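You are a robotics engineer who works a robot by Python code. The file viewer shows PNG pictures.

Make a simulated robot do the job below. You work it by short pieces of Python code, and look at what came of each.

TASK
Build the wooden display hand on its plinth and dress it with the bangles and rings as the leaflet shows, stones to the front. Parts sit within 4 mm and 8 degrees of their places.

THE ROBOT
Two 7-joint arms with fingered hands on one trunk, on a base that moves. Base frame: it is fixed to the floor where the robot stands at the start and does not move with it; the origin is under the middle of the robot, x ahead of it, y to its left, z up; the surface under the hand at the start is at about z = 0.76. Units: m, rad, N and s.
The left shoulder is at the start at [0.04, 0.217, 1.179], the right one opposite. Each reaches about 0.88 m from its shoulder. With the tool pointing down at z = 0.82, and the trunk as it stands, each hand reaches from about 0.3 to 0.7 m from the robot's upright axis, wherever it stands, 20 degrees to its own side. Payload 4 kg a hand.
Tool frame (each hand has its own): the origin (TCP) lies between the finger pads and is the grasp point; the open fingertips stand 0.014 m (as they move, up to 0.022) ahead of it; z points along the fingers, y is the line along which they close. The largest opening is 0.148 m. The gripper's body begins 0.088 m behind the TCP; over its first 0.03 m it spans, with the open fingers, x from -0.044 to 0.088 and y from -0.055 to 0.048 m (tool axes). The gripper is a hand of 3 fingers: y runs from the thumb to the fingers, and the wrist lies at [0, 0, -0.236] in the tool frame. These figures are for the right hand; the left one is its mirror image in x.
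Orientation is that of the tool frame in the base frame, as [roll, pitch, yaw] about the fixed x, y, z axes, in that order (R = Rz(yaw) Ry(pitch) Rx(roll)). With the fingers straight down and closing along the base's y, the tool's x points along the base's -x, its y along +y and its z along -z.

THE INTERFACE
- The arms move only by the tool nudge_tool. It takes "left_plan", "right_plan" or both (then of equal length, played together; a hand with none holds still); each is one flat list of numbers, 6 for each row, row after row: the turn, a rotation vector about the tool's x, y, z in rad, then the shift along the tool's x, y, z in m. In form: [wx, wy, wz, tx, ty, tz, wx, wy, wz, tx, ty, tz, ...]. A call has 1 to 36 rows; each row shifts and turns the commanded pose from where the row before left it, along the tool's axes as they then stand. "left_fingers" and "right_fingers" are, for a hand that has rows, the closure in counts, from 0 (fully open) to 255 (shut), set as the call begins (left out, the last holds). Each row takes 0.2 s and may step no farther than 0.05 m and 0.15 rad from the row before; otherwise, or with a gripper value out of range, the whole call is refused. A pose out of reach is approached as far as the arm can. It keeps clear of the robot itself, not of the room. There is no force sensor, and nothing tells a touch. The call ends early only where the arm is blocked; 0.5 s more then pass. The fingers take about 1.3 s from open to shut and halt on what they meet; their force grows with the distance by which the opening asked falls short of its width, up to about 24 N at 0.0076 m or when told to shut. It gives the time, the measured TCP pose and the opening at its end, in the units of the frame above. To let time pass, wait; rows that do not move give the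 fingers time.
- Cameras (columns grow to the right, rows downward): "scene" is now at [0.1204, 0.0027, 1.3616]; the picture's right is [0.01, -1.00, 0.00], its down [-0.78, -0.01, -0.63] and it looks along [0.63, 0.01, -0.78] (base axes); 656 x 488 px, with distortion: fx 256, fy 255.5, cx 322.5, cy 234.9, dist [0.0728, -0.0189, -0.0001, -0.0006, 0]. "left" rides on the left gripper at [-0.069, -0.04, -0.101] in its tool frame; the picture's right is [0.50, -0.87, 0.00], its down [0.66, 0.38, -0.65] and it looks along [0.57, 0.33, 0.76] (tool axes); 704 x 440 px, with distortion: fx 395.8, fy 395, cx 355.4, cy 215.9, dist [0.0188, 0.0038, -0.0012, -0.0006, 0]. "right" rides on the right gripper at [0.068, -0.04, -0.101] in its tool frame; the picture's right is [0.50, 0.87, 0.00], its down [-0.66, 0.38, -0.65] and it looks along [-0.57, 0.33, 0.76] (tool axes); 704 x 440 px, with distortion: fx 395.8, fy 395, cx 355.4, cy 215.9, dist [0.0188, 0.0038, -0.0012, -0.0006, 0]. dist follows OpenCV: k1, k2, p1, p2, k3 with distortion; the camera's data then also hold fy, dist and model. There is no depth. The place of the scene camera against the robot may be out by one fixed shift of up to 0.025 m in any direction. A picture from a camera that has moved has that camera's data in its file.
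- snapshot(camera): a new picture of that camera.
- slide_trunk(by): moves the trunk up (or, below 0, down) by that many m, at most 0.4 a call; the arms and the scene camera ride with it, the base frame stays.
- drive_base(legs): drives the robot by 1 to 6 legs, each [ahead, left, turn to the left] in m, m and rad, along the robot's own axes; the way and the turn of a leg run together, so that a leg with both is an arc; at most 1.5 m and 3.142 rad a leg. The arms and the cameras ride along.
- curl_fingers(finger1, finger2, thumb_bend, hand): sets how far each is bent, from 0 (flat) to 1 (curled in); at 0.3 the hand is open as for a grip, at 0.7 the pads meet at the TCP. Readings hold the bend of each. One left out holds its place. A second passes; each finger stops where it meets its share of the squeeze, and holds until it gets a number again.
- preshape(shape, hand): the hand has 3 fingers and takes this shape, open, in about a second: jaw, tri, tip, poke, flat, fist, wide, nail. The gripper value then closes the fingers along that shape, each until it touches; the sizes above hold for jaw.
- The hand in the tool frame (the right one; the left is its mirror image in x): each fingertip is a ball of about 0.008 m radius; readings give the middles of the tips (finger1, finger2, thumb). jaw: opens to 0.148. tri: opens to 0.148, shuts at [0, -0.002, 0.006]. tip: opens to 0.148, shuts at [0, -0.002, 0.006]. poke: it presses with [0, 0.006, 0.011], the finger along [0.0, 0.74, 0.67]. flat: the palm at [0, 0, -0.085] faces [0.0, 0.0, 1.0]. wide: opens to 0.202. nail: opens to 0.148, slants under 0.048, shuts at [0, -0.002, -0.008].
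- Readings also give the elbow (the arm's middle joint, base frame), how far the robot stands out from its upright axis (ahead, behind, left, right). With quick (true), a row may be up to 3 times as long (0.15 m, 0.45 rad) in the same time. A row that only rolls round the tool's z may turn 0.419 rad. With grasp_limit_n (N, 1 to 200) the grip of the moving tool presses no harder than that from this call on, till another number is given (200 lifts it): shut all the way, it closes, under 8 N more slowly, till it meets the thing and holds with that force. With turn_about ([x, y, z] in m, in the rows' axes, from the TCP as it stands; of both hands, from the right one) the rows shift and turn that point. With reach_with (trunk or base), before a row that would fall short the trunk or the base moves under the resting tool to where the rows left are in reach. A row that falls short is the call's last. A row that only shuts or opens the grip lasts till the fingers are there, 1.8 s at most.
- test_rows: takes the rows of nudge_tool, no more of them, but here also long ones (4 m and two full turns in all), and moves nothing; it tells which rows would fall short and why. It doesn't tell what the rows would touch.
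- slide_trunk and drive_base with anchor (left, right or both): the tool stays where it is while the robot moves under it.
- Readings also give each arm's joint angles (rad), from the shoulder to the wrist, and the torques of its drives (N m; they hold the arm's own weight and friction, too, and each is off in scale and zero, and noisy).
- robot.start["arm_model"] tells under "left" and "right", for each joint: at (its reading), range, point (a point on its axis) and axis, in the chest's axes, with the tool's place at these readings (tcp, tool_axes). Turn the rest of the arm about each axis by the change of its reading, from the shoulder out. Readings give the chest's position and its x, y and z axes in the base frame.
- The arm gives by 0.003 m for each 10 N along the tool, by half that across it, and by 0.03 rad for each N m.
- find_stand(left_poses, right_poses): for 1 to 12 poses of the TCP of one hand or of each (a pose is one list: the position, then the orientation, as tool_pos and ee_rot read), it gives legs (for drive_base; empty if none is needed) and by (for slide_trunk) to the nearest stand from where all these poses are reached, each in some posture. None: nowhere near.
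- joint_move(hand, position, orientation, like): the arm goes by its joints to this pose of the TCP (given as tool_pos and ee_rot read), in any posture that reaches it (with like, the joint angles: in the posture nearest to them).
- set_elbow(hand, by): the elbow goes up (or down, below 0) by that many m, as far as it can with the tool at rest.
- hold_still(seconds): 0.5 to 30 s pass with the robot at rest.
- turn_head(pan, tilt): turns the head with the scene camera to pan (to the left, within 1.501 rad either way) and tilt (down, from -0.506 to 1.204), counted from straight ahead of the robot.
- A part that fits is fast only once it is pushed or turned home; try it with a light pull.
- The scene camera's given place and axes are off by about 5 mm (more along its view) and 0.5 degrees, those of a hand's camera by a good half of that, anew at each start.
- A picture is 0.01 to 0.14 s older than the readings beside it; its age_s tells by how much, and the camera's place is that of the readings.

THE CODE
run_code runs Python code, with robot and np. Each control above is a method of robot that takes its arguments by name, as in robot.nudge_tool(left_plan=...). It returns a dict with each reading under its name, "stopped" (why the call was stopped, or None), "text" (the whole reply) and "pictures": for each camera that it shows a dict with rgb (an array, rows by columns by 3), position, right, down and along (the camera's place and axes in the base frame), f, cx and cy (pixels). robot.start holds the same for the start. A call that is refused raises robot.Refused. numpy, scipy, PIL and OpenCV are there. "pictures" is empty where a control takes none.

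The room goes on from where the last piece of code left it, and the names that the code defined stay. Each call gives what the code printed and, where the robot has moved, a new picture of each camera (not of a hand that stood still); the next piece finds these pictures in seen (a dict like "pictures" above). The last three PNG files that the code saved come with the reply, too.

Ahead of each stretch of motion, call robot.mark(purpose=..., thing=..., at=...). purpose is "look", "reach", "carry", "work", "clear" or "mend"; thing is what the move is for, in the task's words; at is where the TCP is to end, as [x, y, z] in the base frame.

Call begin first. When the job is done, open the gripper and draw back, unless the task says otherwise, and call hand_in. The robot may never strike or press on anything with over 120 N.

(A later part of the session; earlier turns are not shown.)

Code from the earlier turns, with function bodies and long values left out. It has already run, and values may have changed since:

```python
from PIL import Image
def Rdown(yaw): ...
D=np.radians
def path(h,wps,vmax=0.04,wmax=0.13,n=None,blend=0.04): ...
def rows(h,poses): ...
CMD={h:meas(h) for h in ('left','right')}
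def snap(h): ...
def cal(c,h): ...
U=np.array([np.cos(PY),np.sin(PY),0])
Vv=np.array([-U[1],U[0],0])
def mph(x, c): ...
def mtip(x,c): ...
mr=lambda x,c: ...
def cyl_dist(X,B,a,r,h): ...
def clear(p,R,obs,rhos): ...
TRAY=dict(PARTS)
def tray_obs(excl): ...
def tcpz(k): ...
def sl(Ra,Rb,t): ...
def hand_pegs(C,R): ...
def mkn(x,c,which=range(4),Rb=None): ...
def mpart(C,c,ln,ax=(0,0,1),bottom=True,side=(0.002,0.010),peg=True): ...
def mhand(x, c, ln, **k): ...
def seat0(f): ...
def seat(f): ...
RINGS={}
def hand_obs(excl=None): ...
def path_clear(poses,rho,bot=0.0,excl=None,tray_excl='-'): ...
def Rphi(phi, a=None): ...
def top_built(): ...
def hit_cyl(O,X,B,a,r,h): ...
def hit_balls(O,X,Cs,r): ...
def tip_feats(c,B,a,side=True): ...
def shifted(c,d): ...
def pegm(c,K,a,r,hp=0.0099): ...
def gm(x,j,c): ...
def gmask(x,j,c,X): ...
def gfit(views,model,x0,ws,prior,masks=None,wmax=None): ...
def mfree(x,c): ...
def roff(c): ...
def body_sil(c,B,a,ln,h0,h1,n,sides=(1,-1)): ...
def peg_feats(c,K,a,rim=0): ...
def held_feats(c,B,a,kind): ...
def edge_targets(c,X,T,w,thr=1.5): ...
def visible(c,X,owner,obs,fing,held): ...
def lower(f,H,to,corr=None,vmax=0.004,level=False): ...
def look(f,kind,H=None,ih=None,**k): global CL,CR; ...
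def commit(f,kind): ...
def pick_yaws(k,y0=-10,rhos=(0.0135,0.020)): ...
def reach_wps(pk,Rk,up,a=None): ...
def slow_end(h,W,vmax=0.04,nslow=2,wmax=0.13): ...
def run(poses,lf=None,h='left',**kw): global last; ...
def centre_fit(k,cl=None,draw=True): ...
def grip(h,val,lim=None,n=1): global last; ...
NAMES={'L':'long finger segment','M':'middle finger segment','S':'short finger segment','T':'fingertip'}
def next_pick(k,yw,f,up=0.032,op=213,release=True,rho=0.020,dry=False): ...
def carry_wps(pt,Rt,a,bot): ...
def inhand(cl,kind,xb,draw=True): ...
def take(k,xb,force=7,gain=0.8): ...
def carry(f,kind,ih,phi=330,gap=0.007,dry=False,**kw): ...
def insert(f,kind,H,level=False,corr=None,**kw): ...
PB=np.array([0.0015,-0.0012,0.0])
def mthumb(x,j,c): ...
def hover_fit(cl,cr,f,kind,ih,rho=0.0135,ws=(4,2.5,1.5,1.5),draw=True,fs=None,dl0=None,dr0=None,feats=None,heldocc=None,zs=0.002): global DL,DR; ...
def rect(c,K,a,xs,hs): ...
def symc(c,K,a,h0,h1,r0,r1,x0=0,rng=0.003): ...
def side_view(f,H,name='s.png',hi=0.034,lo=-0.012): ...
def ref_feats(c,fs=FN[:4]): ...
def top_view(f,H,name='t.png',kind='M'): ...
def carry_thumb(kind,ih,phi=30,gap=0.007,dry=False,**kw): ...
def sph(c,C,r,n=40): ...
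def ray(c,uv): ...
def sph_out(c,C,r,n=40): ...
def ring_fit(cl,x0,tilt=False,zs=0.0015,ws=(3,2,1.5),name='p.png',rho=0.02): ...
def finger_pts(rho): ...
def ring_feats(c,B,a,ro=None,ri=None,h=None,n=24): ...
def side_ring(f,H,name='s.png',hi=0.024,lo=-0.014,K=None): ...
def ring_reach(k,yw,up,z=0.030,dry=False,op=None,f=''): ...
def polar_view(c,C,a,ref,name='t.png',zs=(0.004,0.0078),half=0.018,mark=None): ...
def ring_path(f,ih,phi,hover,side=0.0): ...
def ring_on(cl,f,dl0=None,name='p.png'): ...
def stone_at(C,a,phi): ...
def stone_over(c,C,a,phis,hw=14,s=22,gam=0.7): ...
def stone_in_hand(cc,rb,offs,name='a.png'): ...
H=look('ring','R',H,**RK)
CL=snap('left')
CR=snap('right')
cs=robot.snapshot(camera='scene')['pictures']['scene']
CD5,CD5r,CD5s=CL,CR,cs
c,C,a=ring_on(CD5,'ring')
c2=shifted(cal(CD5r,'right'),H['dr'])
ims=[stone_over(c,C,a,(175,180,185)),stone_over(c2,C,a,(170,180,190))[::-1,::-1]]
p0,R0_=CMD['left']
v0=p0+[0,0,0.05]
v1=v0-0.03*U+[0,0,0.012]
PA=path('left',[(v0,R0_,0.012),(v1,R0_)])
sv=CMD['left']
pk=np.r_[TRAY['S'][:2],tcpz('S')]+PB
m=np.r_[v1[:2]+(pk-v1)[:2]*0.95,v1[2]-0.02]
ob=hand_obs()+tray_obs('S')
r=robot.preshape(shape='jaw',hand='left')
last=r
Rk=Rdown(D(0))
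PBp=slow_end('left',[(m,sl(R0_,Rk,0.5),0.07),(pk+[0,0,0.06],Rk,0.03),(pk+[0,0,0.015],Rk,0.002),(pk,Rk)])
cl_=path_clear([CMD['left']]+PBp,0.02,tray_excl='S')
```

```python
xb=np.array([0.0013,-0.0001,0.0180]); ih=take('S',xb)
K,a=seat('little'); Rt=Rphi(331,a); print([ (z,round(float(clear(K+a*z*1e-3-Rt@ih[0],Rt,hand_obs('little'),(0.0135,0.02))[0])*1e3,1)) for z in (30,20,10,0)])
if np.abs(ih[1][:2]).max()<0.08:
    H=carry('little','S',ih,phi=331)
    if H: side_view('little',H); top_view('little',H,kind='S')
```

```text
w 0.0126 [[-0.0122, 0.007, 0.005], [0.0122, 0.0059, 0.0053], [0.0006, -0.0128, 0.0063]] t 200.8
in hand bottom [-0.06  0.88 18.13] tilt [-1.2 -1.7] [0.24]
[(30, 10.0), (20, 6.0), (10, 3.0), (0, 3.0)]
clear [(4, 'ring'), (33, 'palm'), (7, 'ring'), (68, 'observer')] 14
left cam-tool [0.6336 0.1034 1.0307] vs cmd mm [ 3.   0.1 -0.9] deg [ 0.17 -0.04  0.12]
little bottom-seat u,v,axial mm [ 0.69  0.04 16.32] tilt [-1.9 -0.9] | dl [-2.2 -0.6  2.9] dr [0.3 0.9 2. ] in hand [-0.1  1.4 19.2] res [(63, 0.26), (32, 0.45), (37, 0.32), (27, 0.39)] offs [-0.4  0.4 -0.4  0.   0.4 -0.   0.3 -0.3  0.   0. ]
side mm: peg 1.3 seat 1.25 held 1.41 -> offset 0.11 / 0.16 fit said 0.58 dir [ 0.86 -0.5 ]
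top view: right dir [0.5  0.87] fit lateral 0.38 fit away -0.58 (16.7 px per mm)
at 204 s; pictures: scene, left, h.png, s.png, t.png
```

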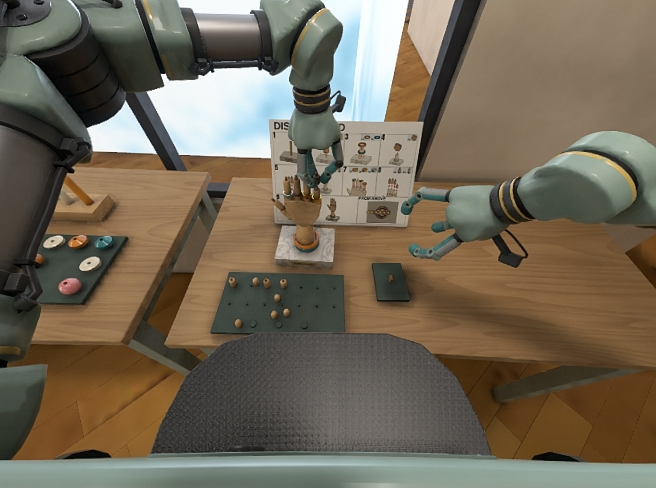

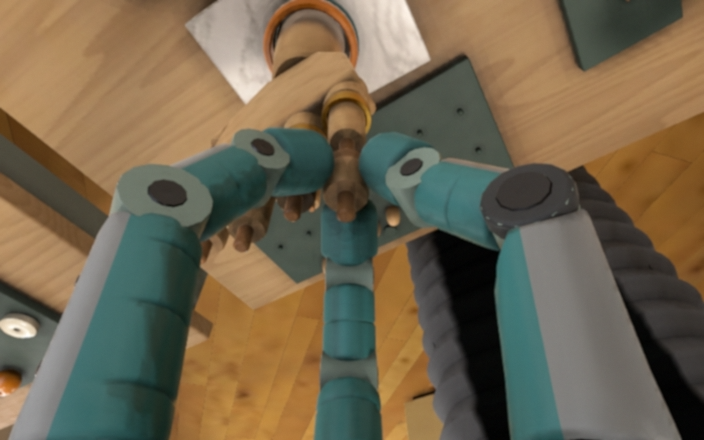

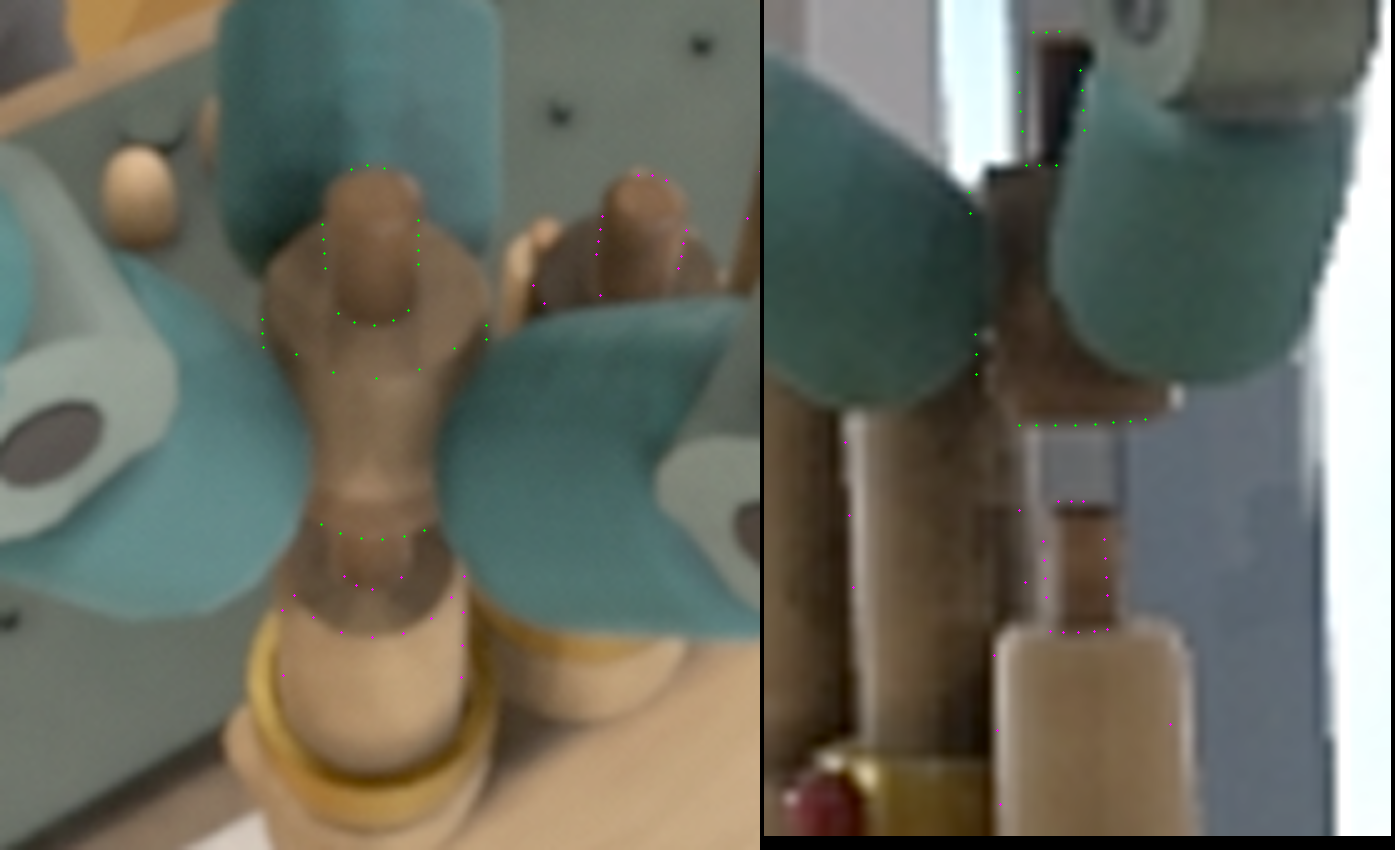

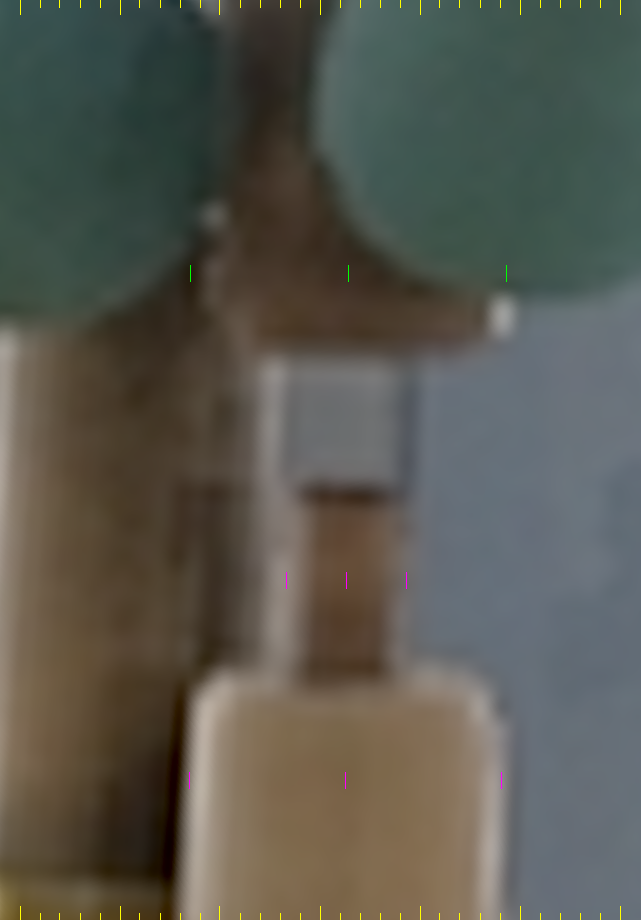

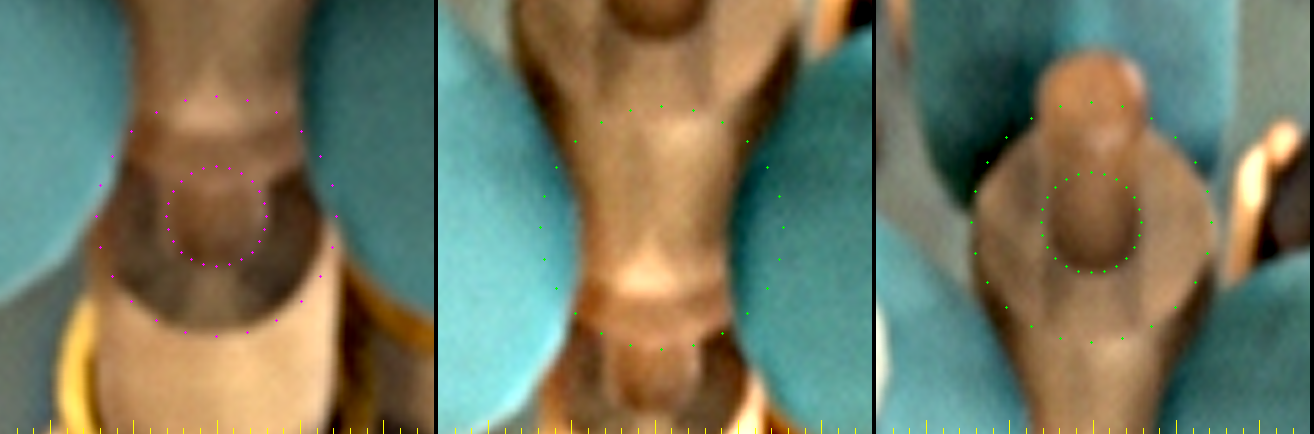

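```python
H,ok=insert('little','S',H,corr=(0.7,-0.1)); print(ok)
```

```text
left cam-tool [0.6322 0.1031 1.0221] vs cmd mm [ 2.2 -0.3  1. ] deg [ 0.17 -0.06  0.  ]
little bottom-seat u,v,axial mm [-0.05  0.34  8.07] tilt [-1.9  0.2] | dl [-1.  -0.3  4.1] dr [0.1 1.  1.9] in hand [ 0.4  1.3 20. ] res [(69, 0.23), (33, 0.2), (32, 0.5), (24, 0.27)] offs [-0.2  0.8 -0.3  0.3  0.1 -0.2  0.3 -0.8  0.   0. ]
NOT ENTERED?
False
at 205 s; pictures: scene, left, h.png
```

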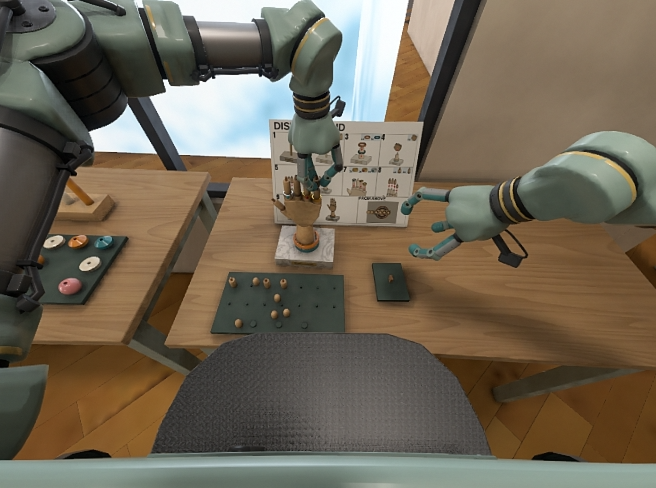

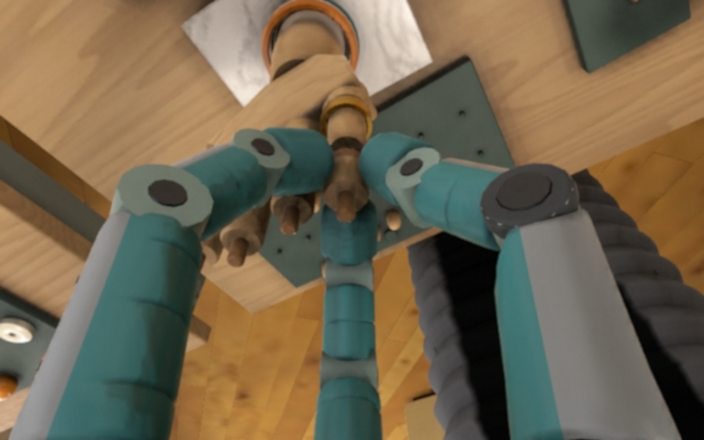

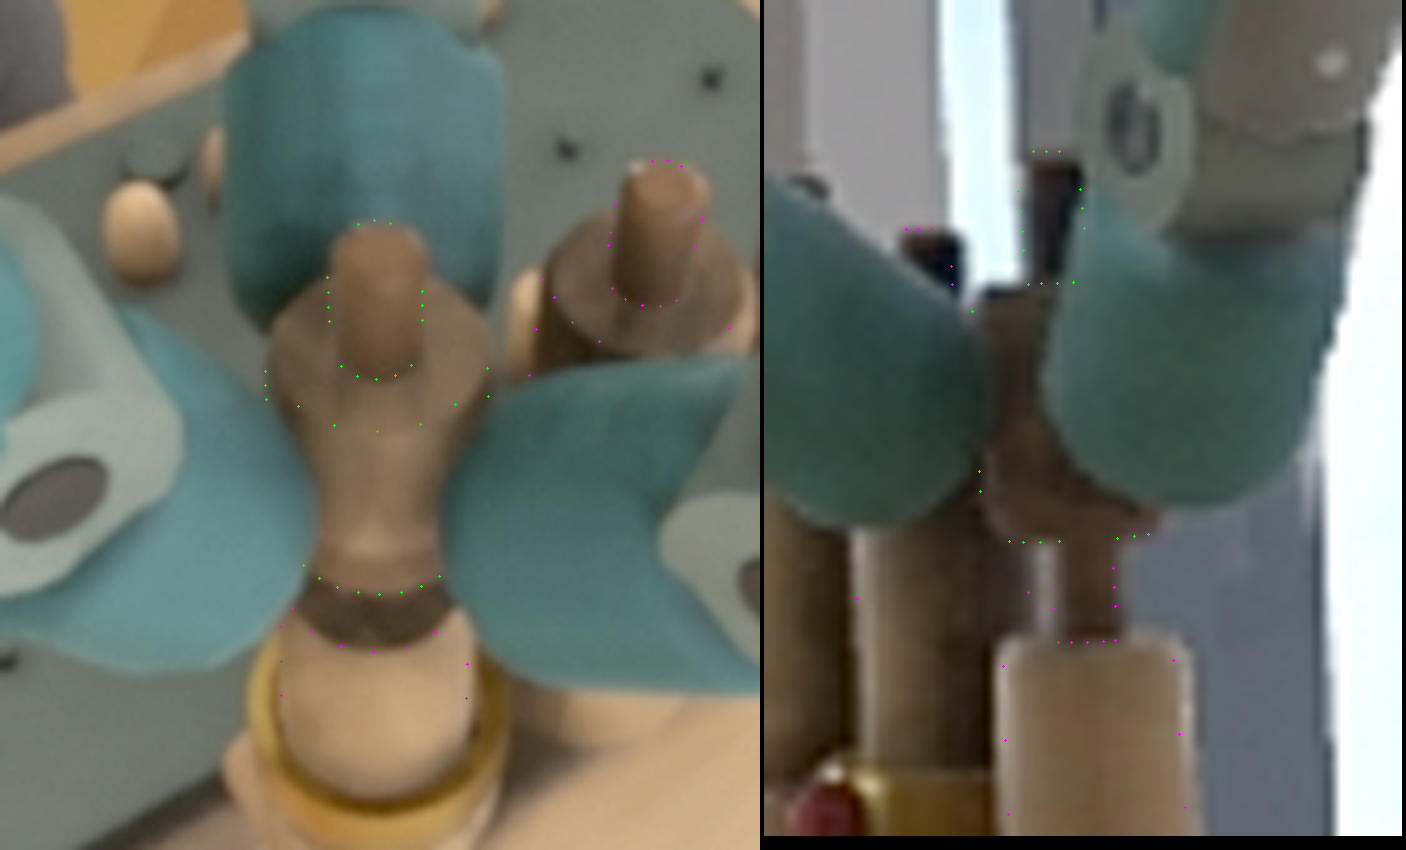

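```python
side_view('little',H,hi=0.024); top_view('little',H,kind='S'); print(last['left_tool_pos'],CMD['left'][0],last['left_fingertips'],last['left_joint torques'])
```

```text
side mm: peg 1.0 seat 0.85 held 0.14 -> offset -0.86 / -0.71 fit said -0.22 dir [ 0.86 -0.51]
top view: right dir [0.5  0.87] fit lateral 0.26 fit away 0.22 (16.7 px per mm)
[0.632, 0.1034, 1.0243] [0.63   0.1034 1.0212] [[-0.0117, 0.0072, 0.0062], [0.0115, 0.008, 0.0046], [0.0006, -0.0128, 0.0063]] [19.78, 2.79, 3.6, -1.5, 0.05, 0.02, -0.06]
at 205 s; pictures: s.png, t.png
```

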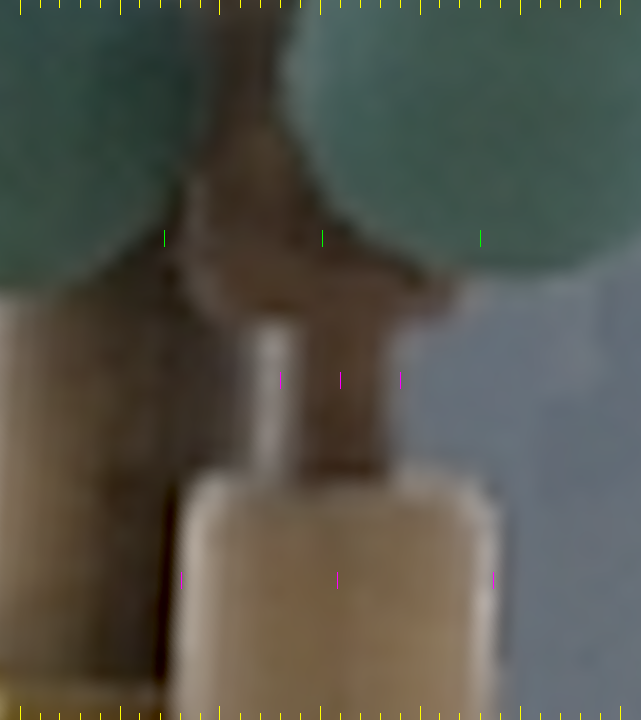

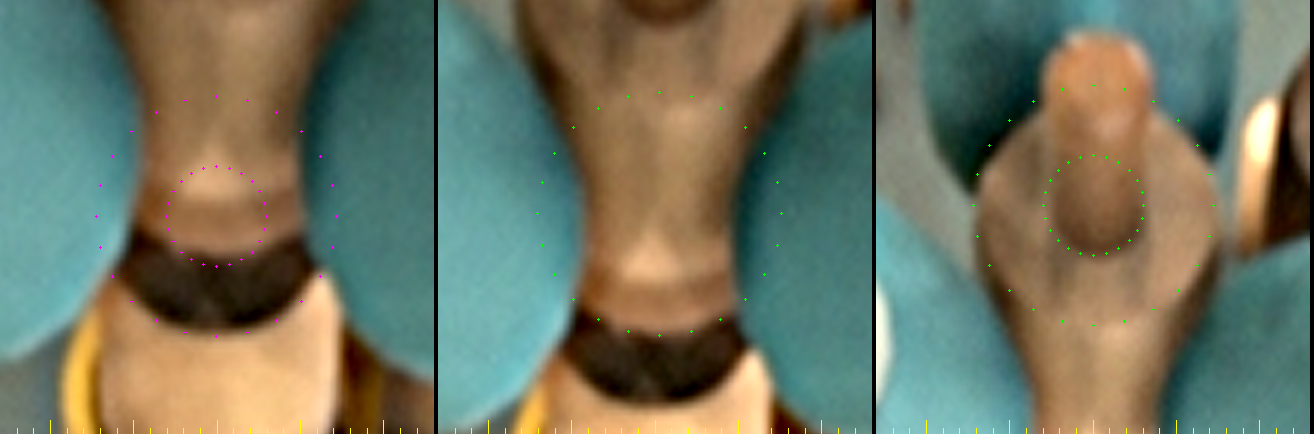

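```python
lower('little',H,0.0003,corr=(-0.35,0.35)); H=look('little','S',H); side_view('little',H,hi=0.024); print(last['left_tool_pos'],CMD['left'][0])
```

```text
left cam-tool [0.632  0.1029 1.0139] vs cmd mm [ 1.7 -0.1  0.5] deg [ 0.09 -0.03  0.  ]
little bottom-seat u,v,axial mm [ 1.52 -0.94 -1.19] tilt [-3.4  1.3] | dl [-0.5 -0.4  3.2] dr [-6.4 -6.   1.9] in hand [-0.2  0.8 20.2] res [(66, 0.34), (32, 0.39), (29, 0.23), (26, 0.46)] offs [-0.2  0.4  0.2  0.1  0.7 -0.1 -0.4 -0.3  0.   0. ]
side mm: peg -3.0 seat -0.15 held -0.55 -> offset 2.45 / -0.4 fit said 1.79 dir [ 0.86 -0.51]
[0.6317, 0.1021, 1.0158] [0.6303 0.103  1.0134]
at 207 s; pictures: scene, left, h.png, s.png
```

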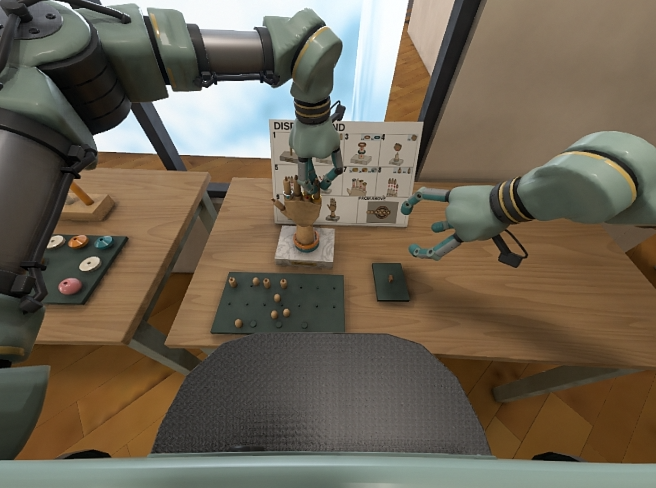

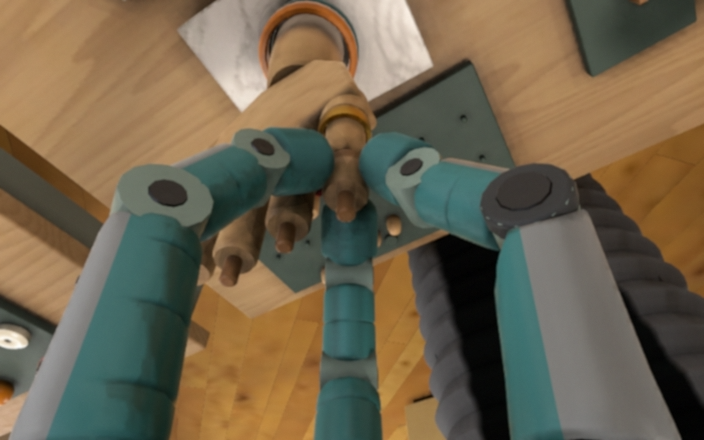

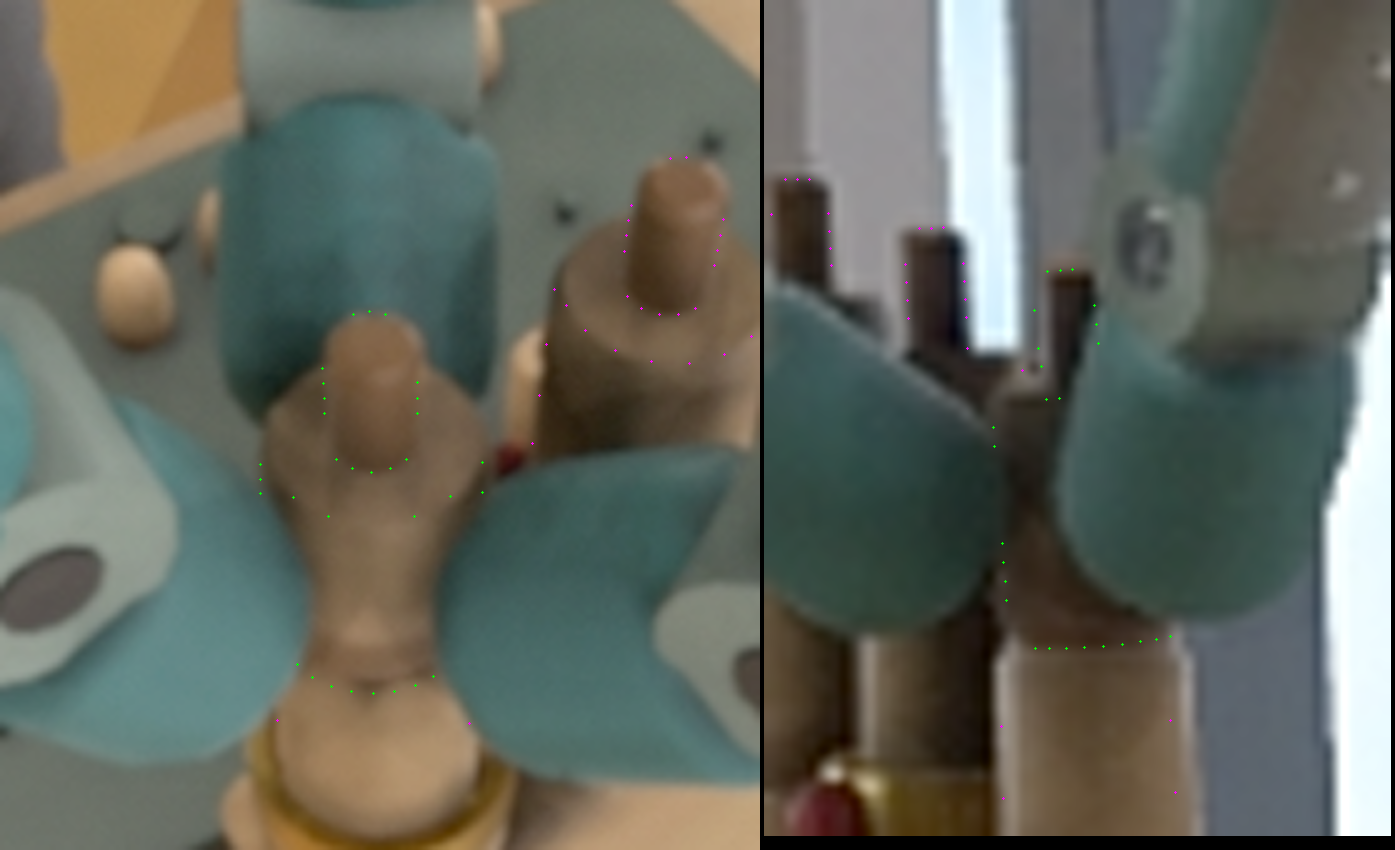

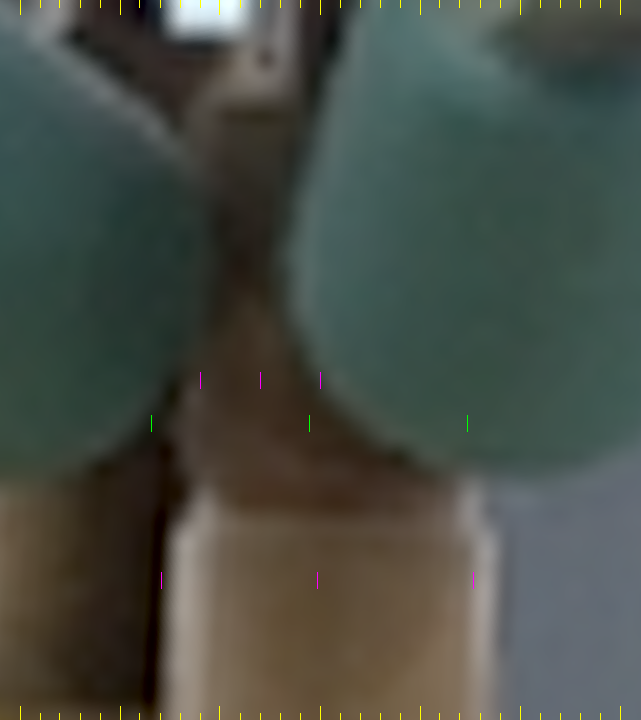

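```python
commit('little','S')
_np_old=next_pick
def next_pick(k,yw,f,up=0.032,op=213,release=True,rho=0.020,dry=False,minc=1):
    pk=np.r_[TRAY[k][:2],tcpz(k)]+PB; Rk=Rdown(D(yw))
    W=reach_wps(pk,Rk,up); Pp=slow_end('left',W)
    cl_=path_clear([CMD['left']]+Pp,rho,tray_excl=k); print('clear',cl_,len(Pp)); t=robot.test_rows(left_plan=rows('left',Pp))['text']
    if dry or min(c_[0] for c_ in cl_)<minc or 'every row' not in t: print(t); return None
    if release:
        robot.mark(purpose='clear',thing='placed part of the display hand',at=W[0][0].tolist()); grip('left',op)
    robot.mark(purpose='reach',thing=NAMES[k[0]]+' for the '+f+(' finger' if f!='thumb' else ''),at=pk.tolist())
    run(Pp); return centre_fit(k)
print(pick_yaws('M2',-10)); print(pick_yaws('M3',-10))
xb=next_pick('M2',-30,'middle',up=0.052)
```

```text
[(-70, np.float64(-6.9)), (-60, np.float64(-5.3)), (-50, np.float64(-1.6)), (-40, np.float64(3.7)), (-30, np.float64(5.9)), (-20, np.float64(2.2)), (-10, np.float64(-2.1)), (0, np.float64(-4.9)), (10, np.float64(-4.7)), (20, np.float64(-1.6)), (30, np.float64(0.3)), (40, np.float64(-4.2)), (50, np.float64(-6.9))]
[(-70, np.float64(-7.8)), (-60, np.float64(-4.0)), (-50, np.float64(-0.3)), (-40, np.float64(3.7)), (-30, np.float64(0.3)), (-20, np.float64(-4.2)), (-10, np.float64(-6.9)), (0, np.float64(-5.3)), (10, np.float64(-1.7)), (20, np.float64(-5.1)), (30, np.float64(-9.3)), (40, np.float64(-9.7)), (50, np.float64(-7.8))]
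clear [(5, 'ring'), (20, 'little'), (1000, ''), (124, 'observer')] 14
w 0.0247 [[-0.0171, 0.0104, 0.0062], [0.0168, 0.0096, 0.0067], [0.0001, -0.0201, 0.0053]] t 207.7
left cam-tool [0.5184 0.2022 0.7987] vs cmd mm [ 1.4  1.8 -1.1] deg [ 0.21  0.14 -0.22]
M2 bottom in tool mm [ 1.88 -1.51 26.38] expected [ 2.1 -2.  26.4] [0.37]
at 211 s; pictures: scene, left, p.png
```

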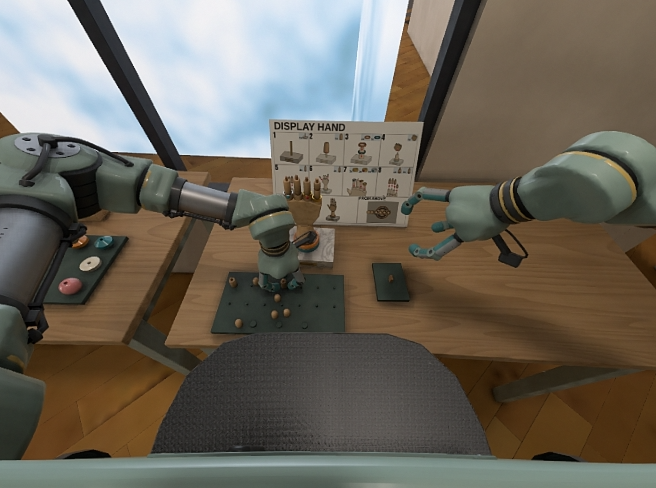

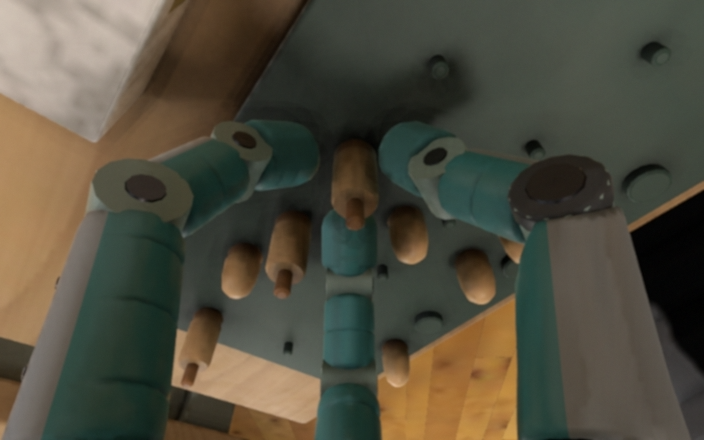

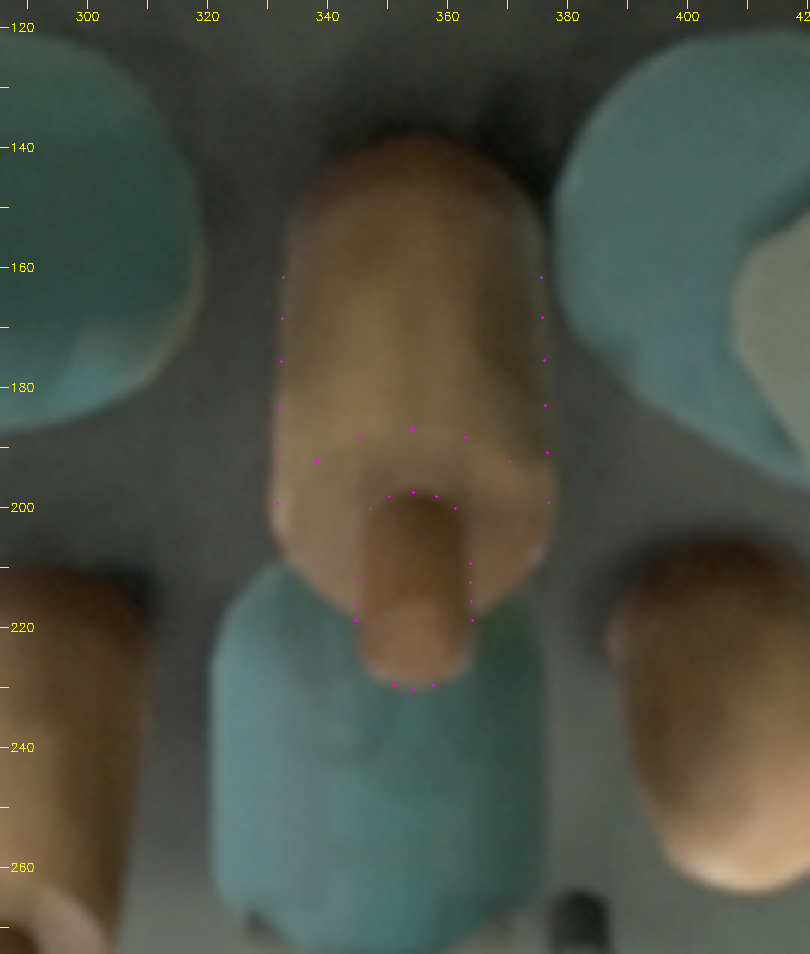

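```python
ih=take('M2',xb+[0.0002,0.0001,0.0003])
K,a=seat('middle'); print([ (ph,round(float(clear(K-Rphi(ph,a)@ih[0],Rphi(ph,a),hand_obs('middle'),(0.0135,0.02))[0])*1e3,1)) for ph in (310,320,330,340,350)])
if np.abs(ih[1][:2]).max()<0.08:
    H=carry('middle','M',ih,phi=330)
    if H: side_view('middle',H); top_view('middle',H,kind='M')
```

```text
w 0.0132 [[-0.0127, 0.0057, 0.0047], [0.0105, 0.0056, 0.0061], [0.0002, -0.0144, 0.0047]] t 212.7
in hand bottom [ 0.74 -0.13 26.54] tilt [-0.7 -0.9] [0.29]
[(310, 4.5), (320, 3.8), (330, 3.7), (340, 3.9), (350, 4.9)]
clear [(20, 'ring peg'), (27, 'ring'), (17, 'ring peg'), (155, 'observer')] 14
left cam-tool [0.6406 0.1481 1.0662] vs cmd mm [1.5 0.7 0.5] deg [ 0.17  0.06 -0.15]
middle bottom-seat u,v,axial mm [ 0.83 -0.11 18.57] tilt [-0.7 -0.6] | dl [-1.6  0.2  1.4] dr [-0.8  1.5  1.6] in hand [-0.2 -0.5 25.3] res [(80, 0.4), (34, 0.38), (73, 0.43), (29, 0.09)] offs [-0.3 -0.1 -0.2  0.1  0.2  0.2  0.4 -0.3  0.   0. ]
side mm: peg 0.05 seat -0.15 held 1.3 -> offset 1.25 / 1.45 fit said 0.79 dir [ 0.89 -0.46]
top view: right dir [0.51 0.86] fit lateral 0.32 fit away -0.77 (16.7 px per mm)
at 216 s; pictures: scene, left, h.png, s.png, t.png
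```

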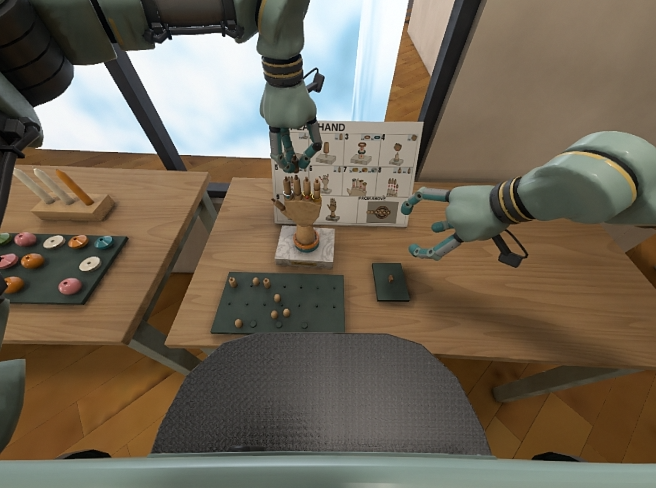

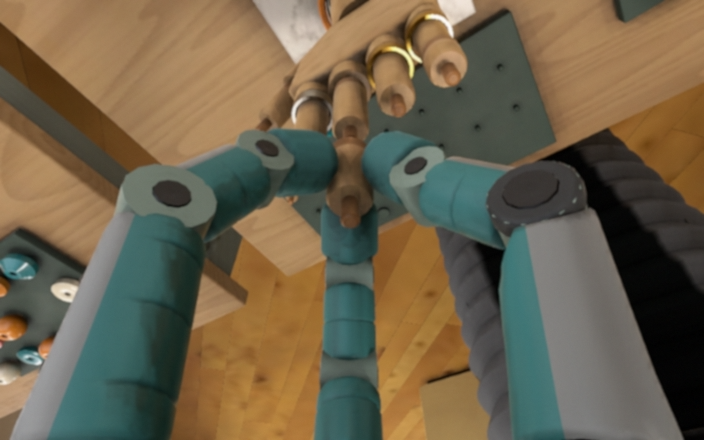

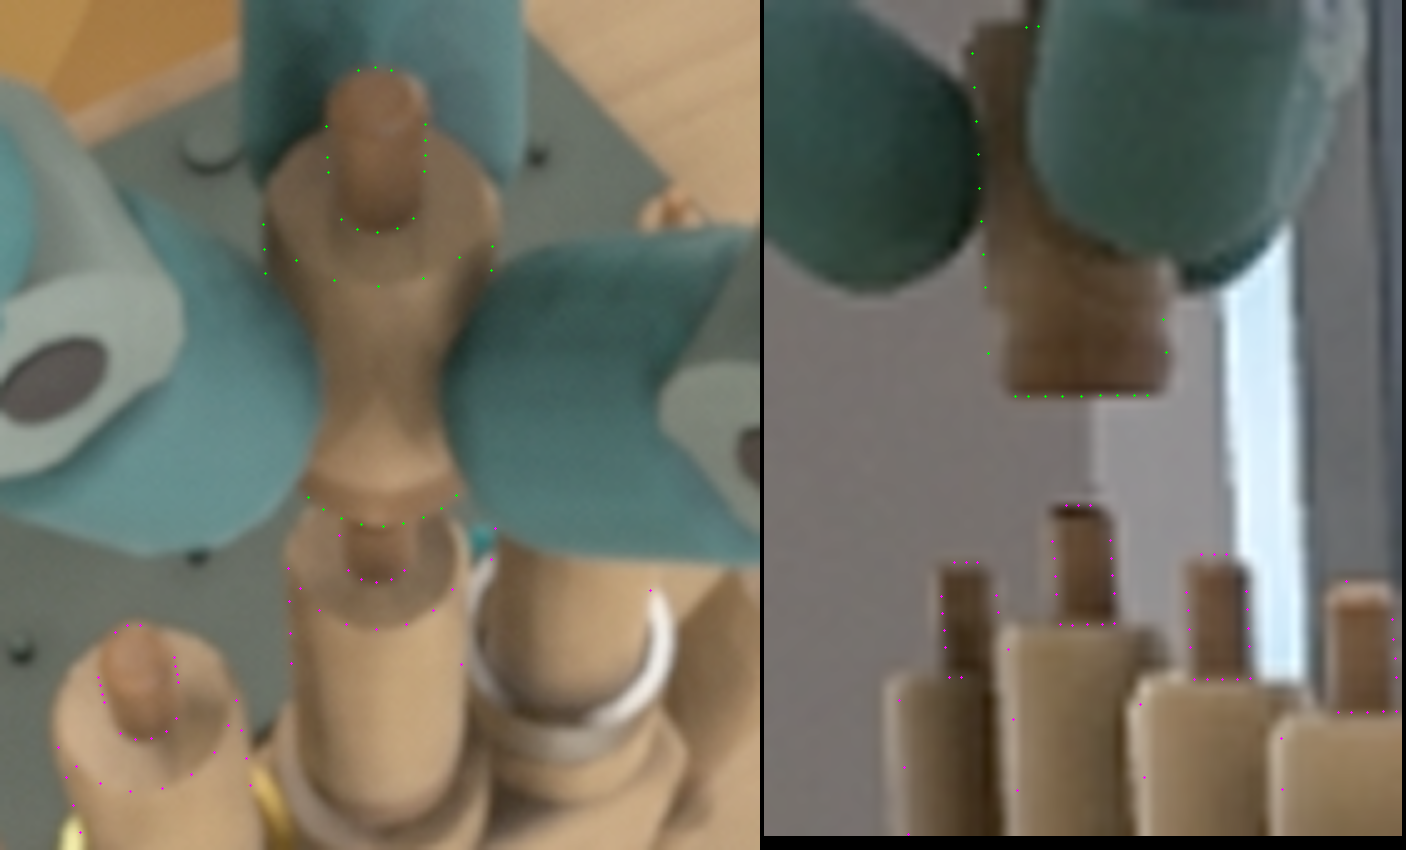

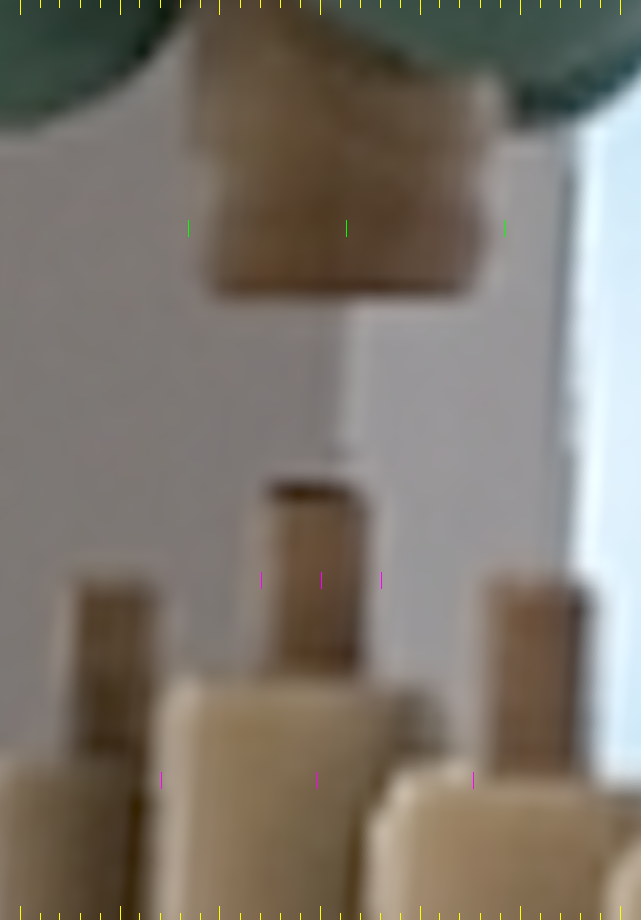

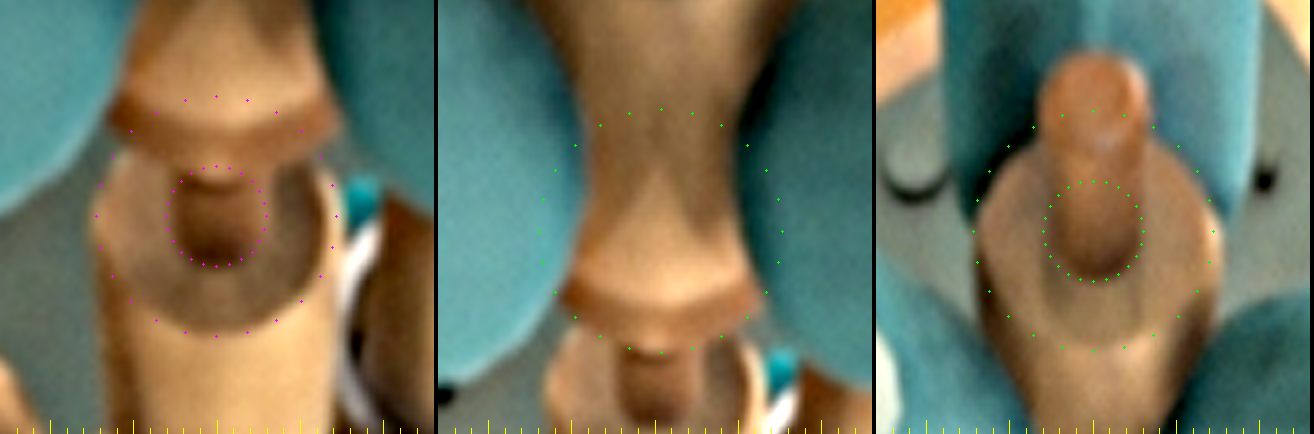

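```python
H,ok=insert('middle','M',H,corr=(1.05,-0.2)); print(ok); side_view('middle',H,hi=0.024)
```

```text
left cam-tool [0.6387 0.1478 1.0545] vs cmd mm [ 0.5 -0.   1.5] deg [ 0.22  0.07 -0.1 ]
middle bottom-seat u,v,axial mm [-0.62  0.2   5.45] tilt [-0.3 -0.9] | dl [-1.7  1.  -0.9] dr [-0.2  1.9  1.6] in hand [-0.7 -0.7 24.4] res [(68, 0.53), (35, 0.27), (66, 0.38), (28, 0.15)] offs [-0.   0.1 -0.4 -0.1  0.1  0.1  0.3 -0.3  0.   0. ]
left cam-tool [0.64   0.1489 1.0481] vs cmd mm [1.4 1.3 1.3] deg [ 0.23 -0.08 -0.12]
middle bottom-seat u,v,axial mm [ 0.58 -0.24 -0.13] tilt [ 0.9 -0.5] | dl [-2.6  0.1 -1.4] dr [-0.4  0.9  1.5] in hand [-1.  -1.  23.1] res [(56, 0.46), (34, 0.41), (56, 0.31), (25, 0.19)] offs [ 0.3 -0.1 -1.   0.3 -0.1  0.1  0.1 -0.2  0.   0. ]
True
side mm: peg -3.0 seat 0.35 held -0.55 -> offset 2.45 / -0.9 fit said 0.63 dir [ 0.89 -0.46]
at 219 s; pictures: scene, left, h.png, s.png
```

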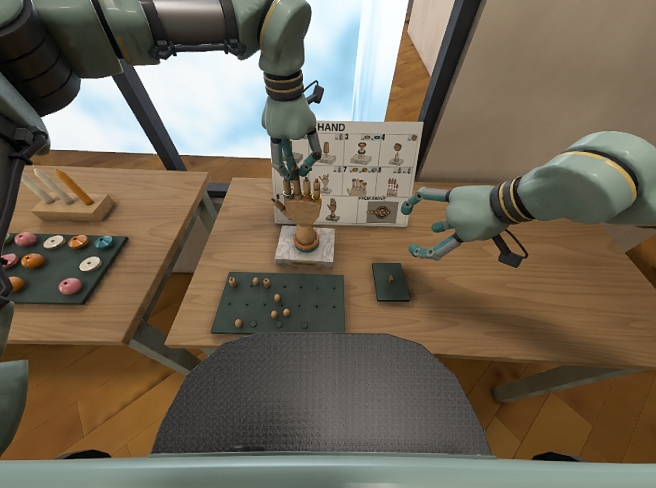

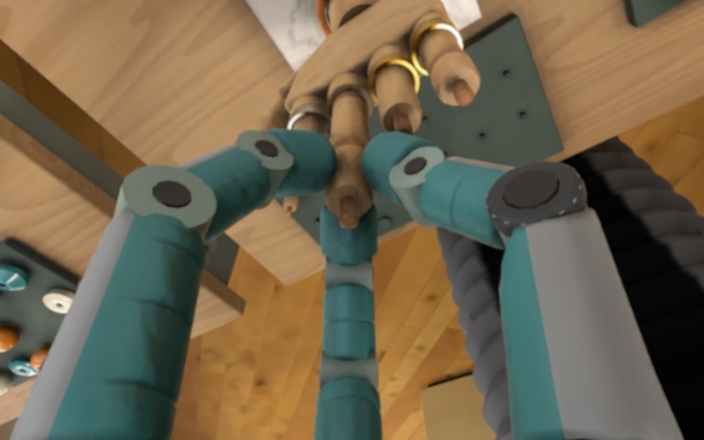

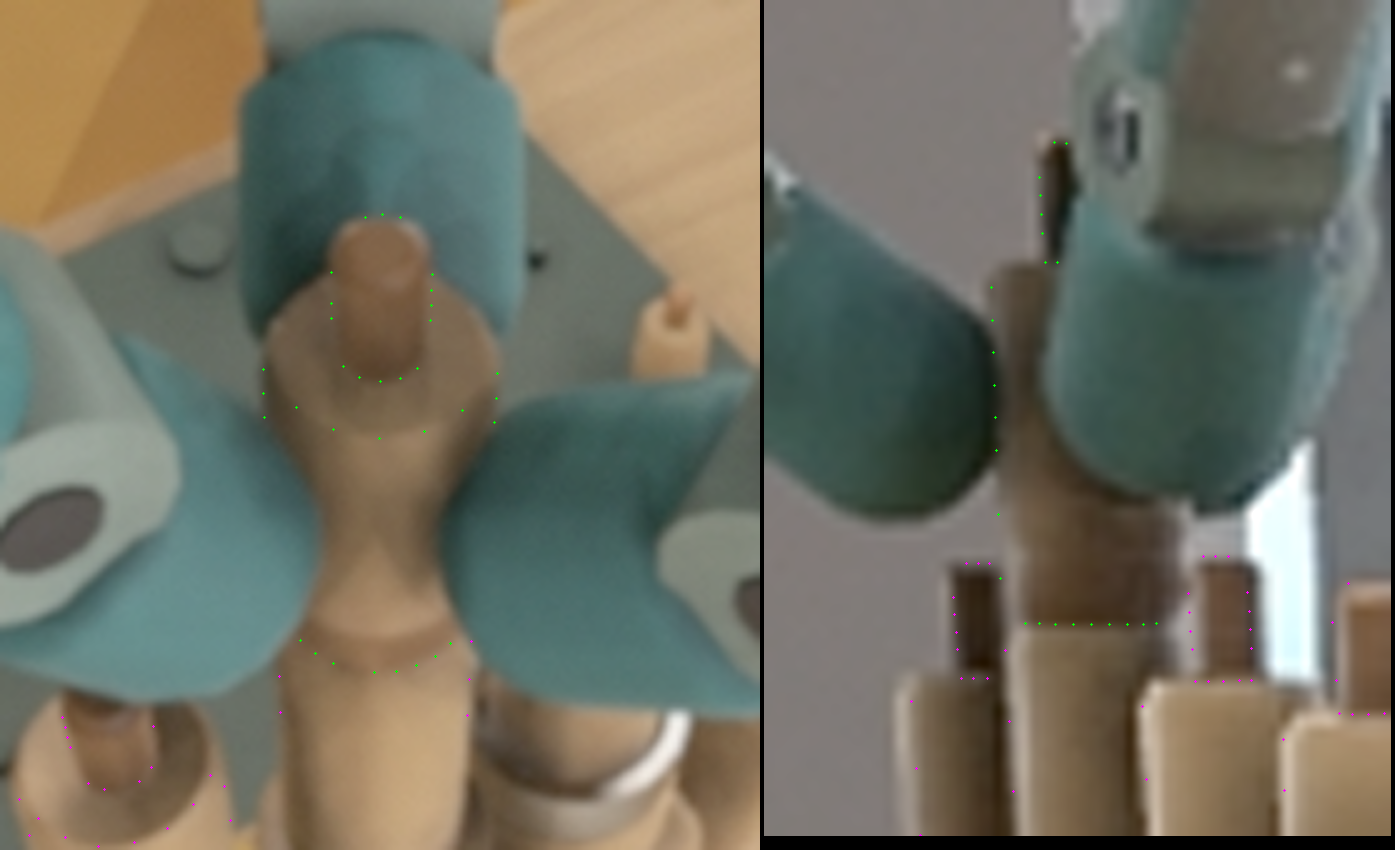

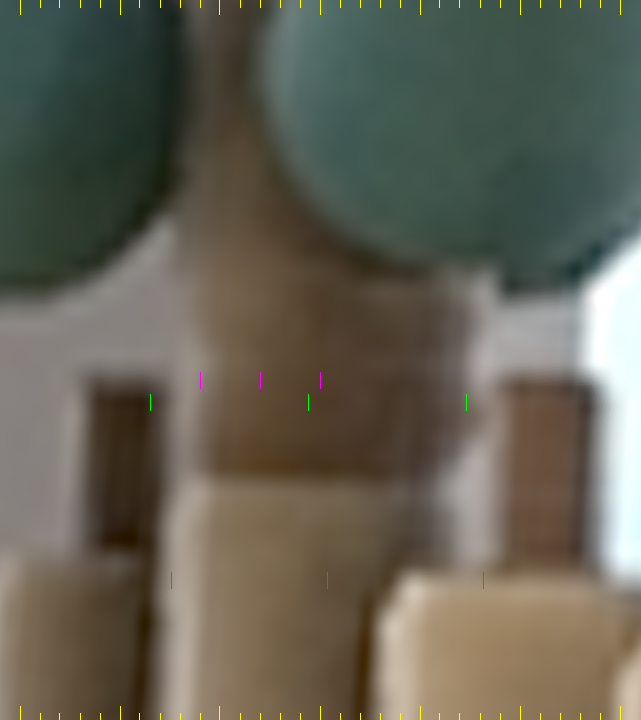

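```python
commit('middle','M'); print(pick_yaws('M3',-10))
xb=next_pick('M3',-35,'ring',up=0.046)
```

```text
[(-70, np.float64(-7.8)), (-60, np.float64(-4.0)), (-50, np.float64(-0.3)), (-40, np.float64(3.7)), (-30, np.float64(7.4)), (-20, np.float64(9.4)), (-10, np.float64(6.3)), (0, np.float64(2.3)), (10, np.float64(-1.7)), (20, np.float64(-5.1)), (30, np.float64(-9.3)), (40, np.float64(-9.7)), (50, np.float64(-7.8))]
clear [(4, 'ring peg'), (16, 'middle'), (1000, ''), (174, 'observer')] 15
w 0.0251 [[-0.0172, 0.0109, 0.0065], [0.0179, 0.0098, 0.0047], [-0.0006, -0.0191, 0.005]] t 220.0
left cam-tool [0.5251 0.2447 0.801 ] vs cmd mm [2.1 1.6 1.2] deg [0.08 0.03 0.02]
M3 bottom in tool mm [ 2.14 -2.07 28.1 ] expected [ 2.6 -2.4 28.7] [0.44]
at 223 s; pictures: scene, left, p.png
```

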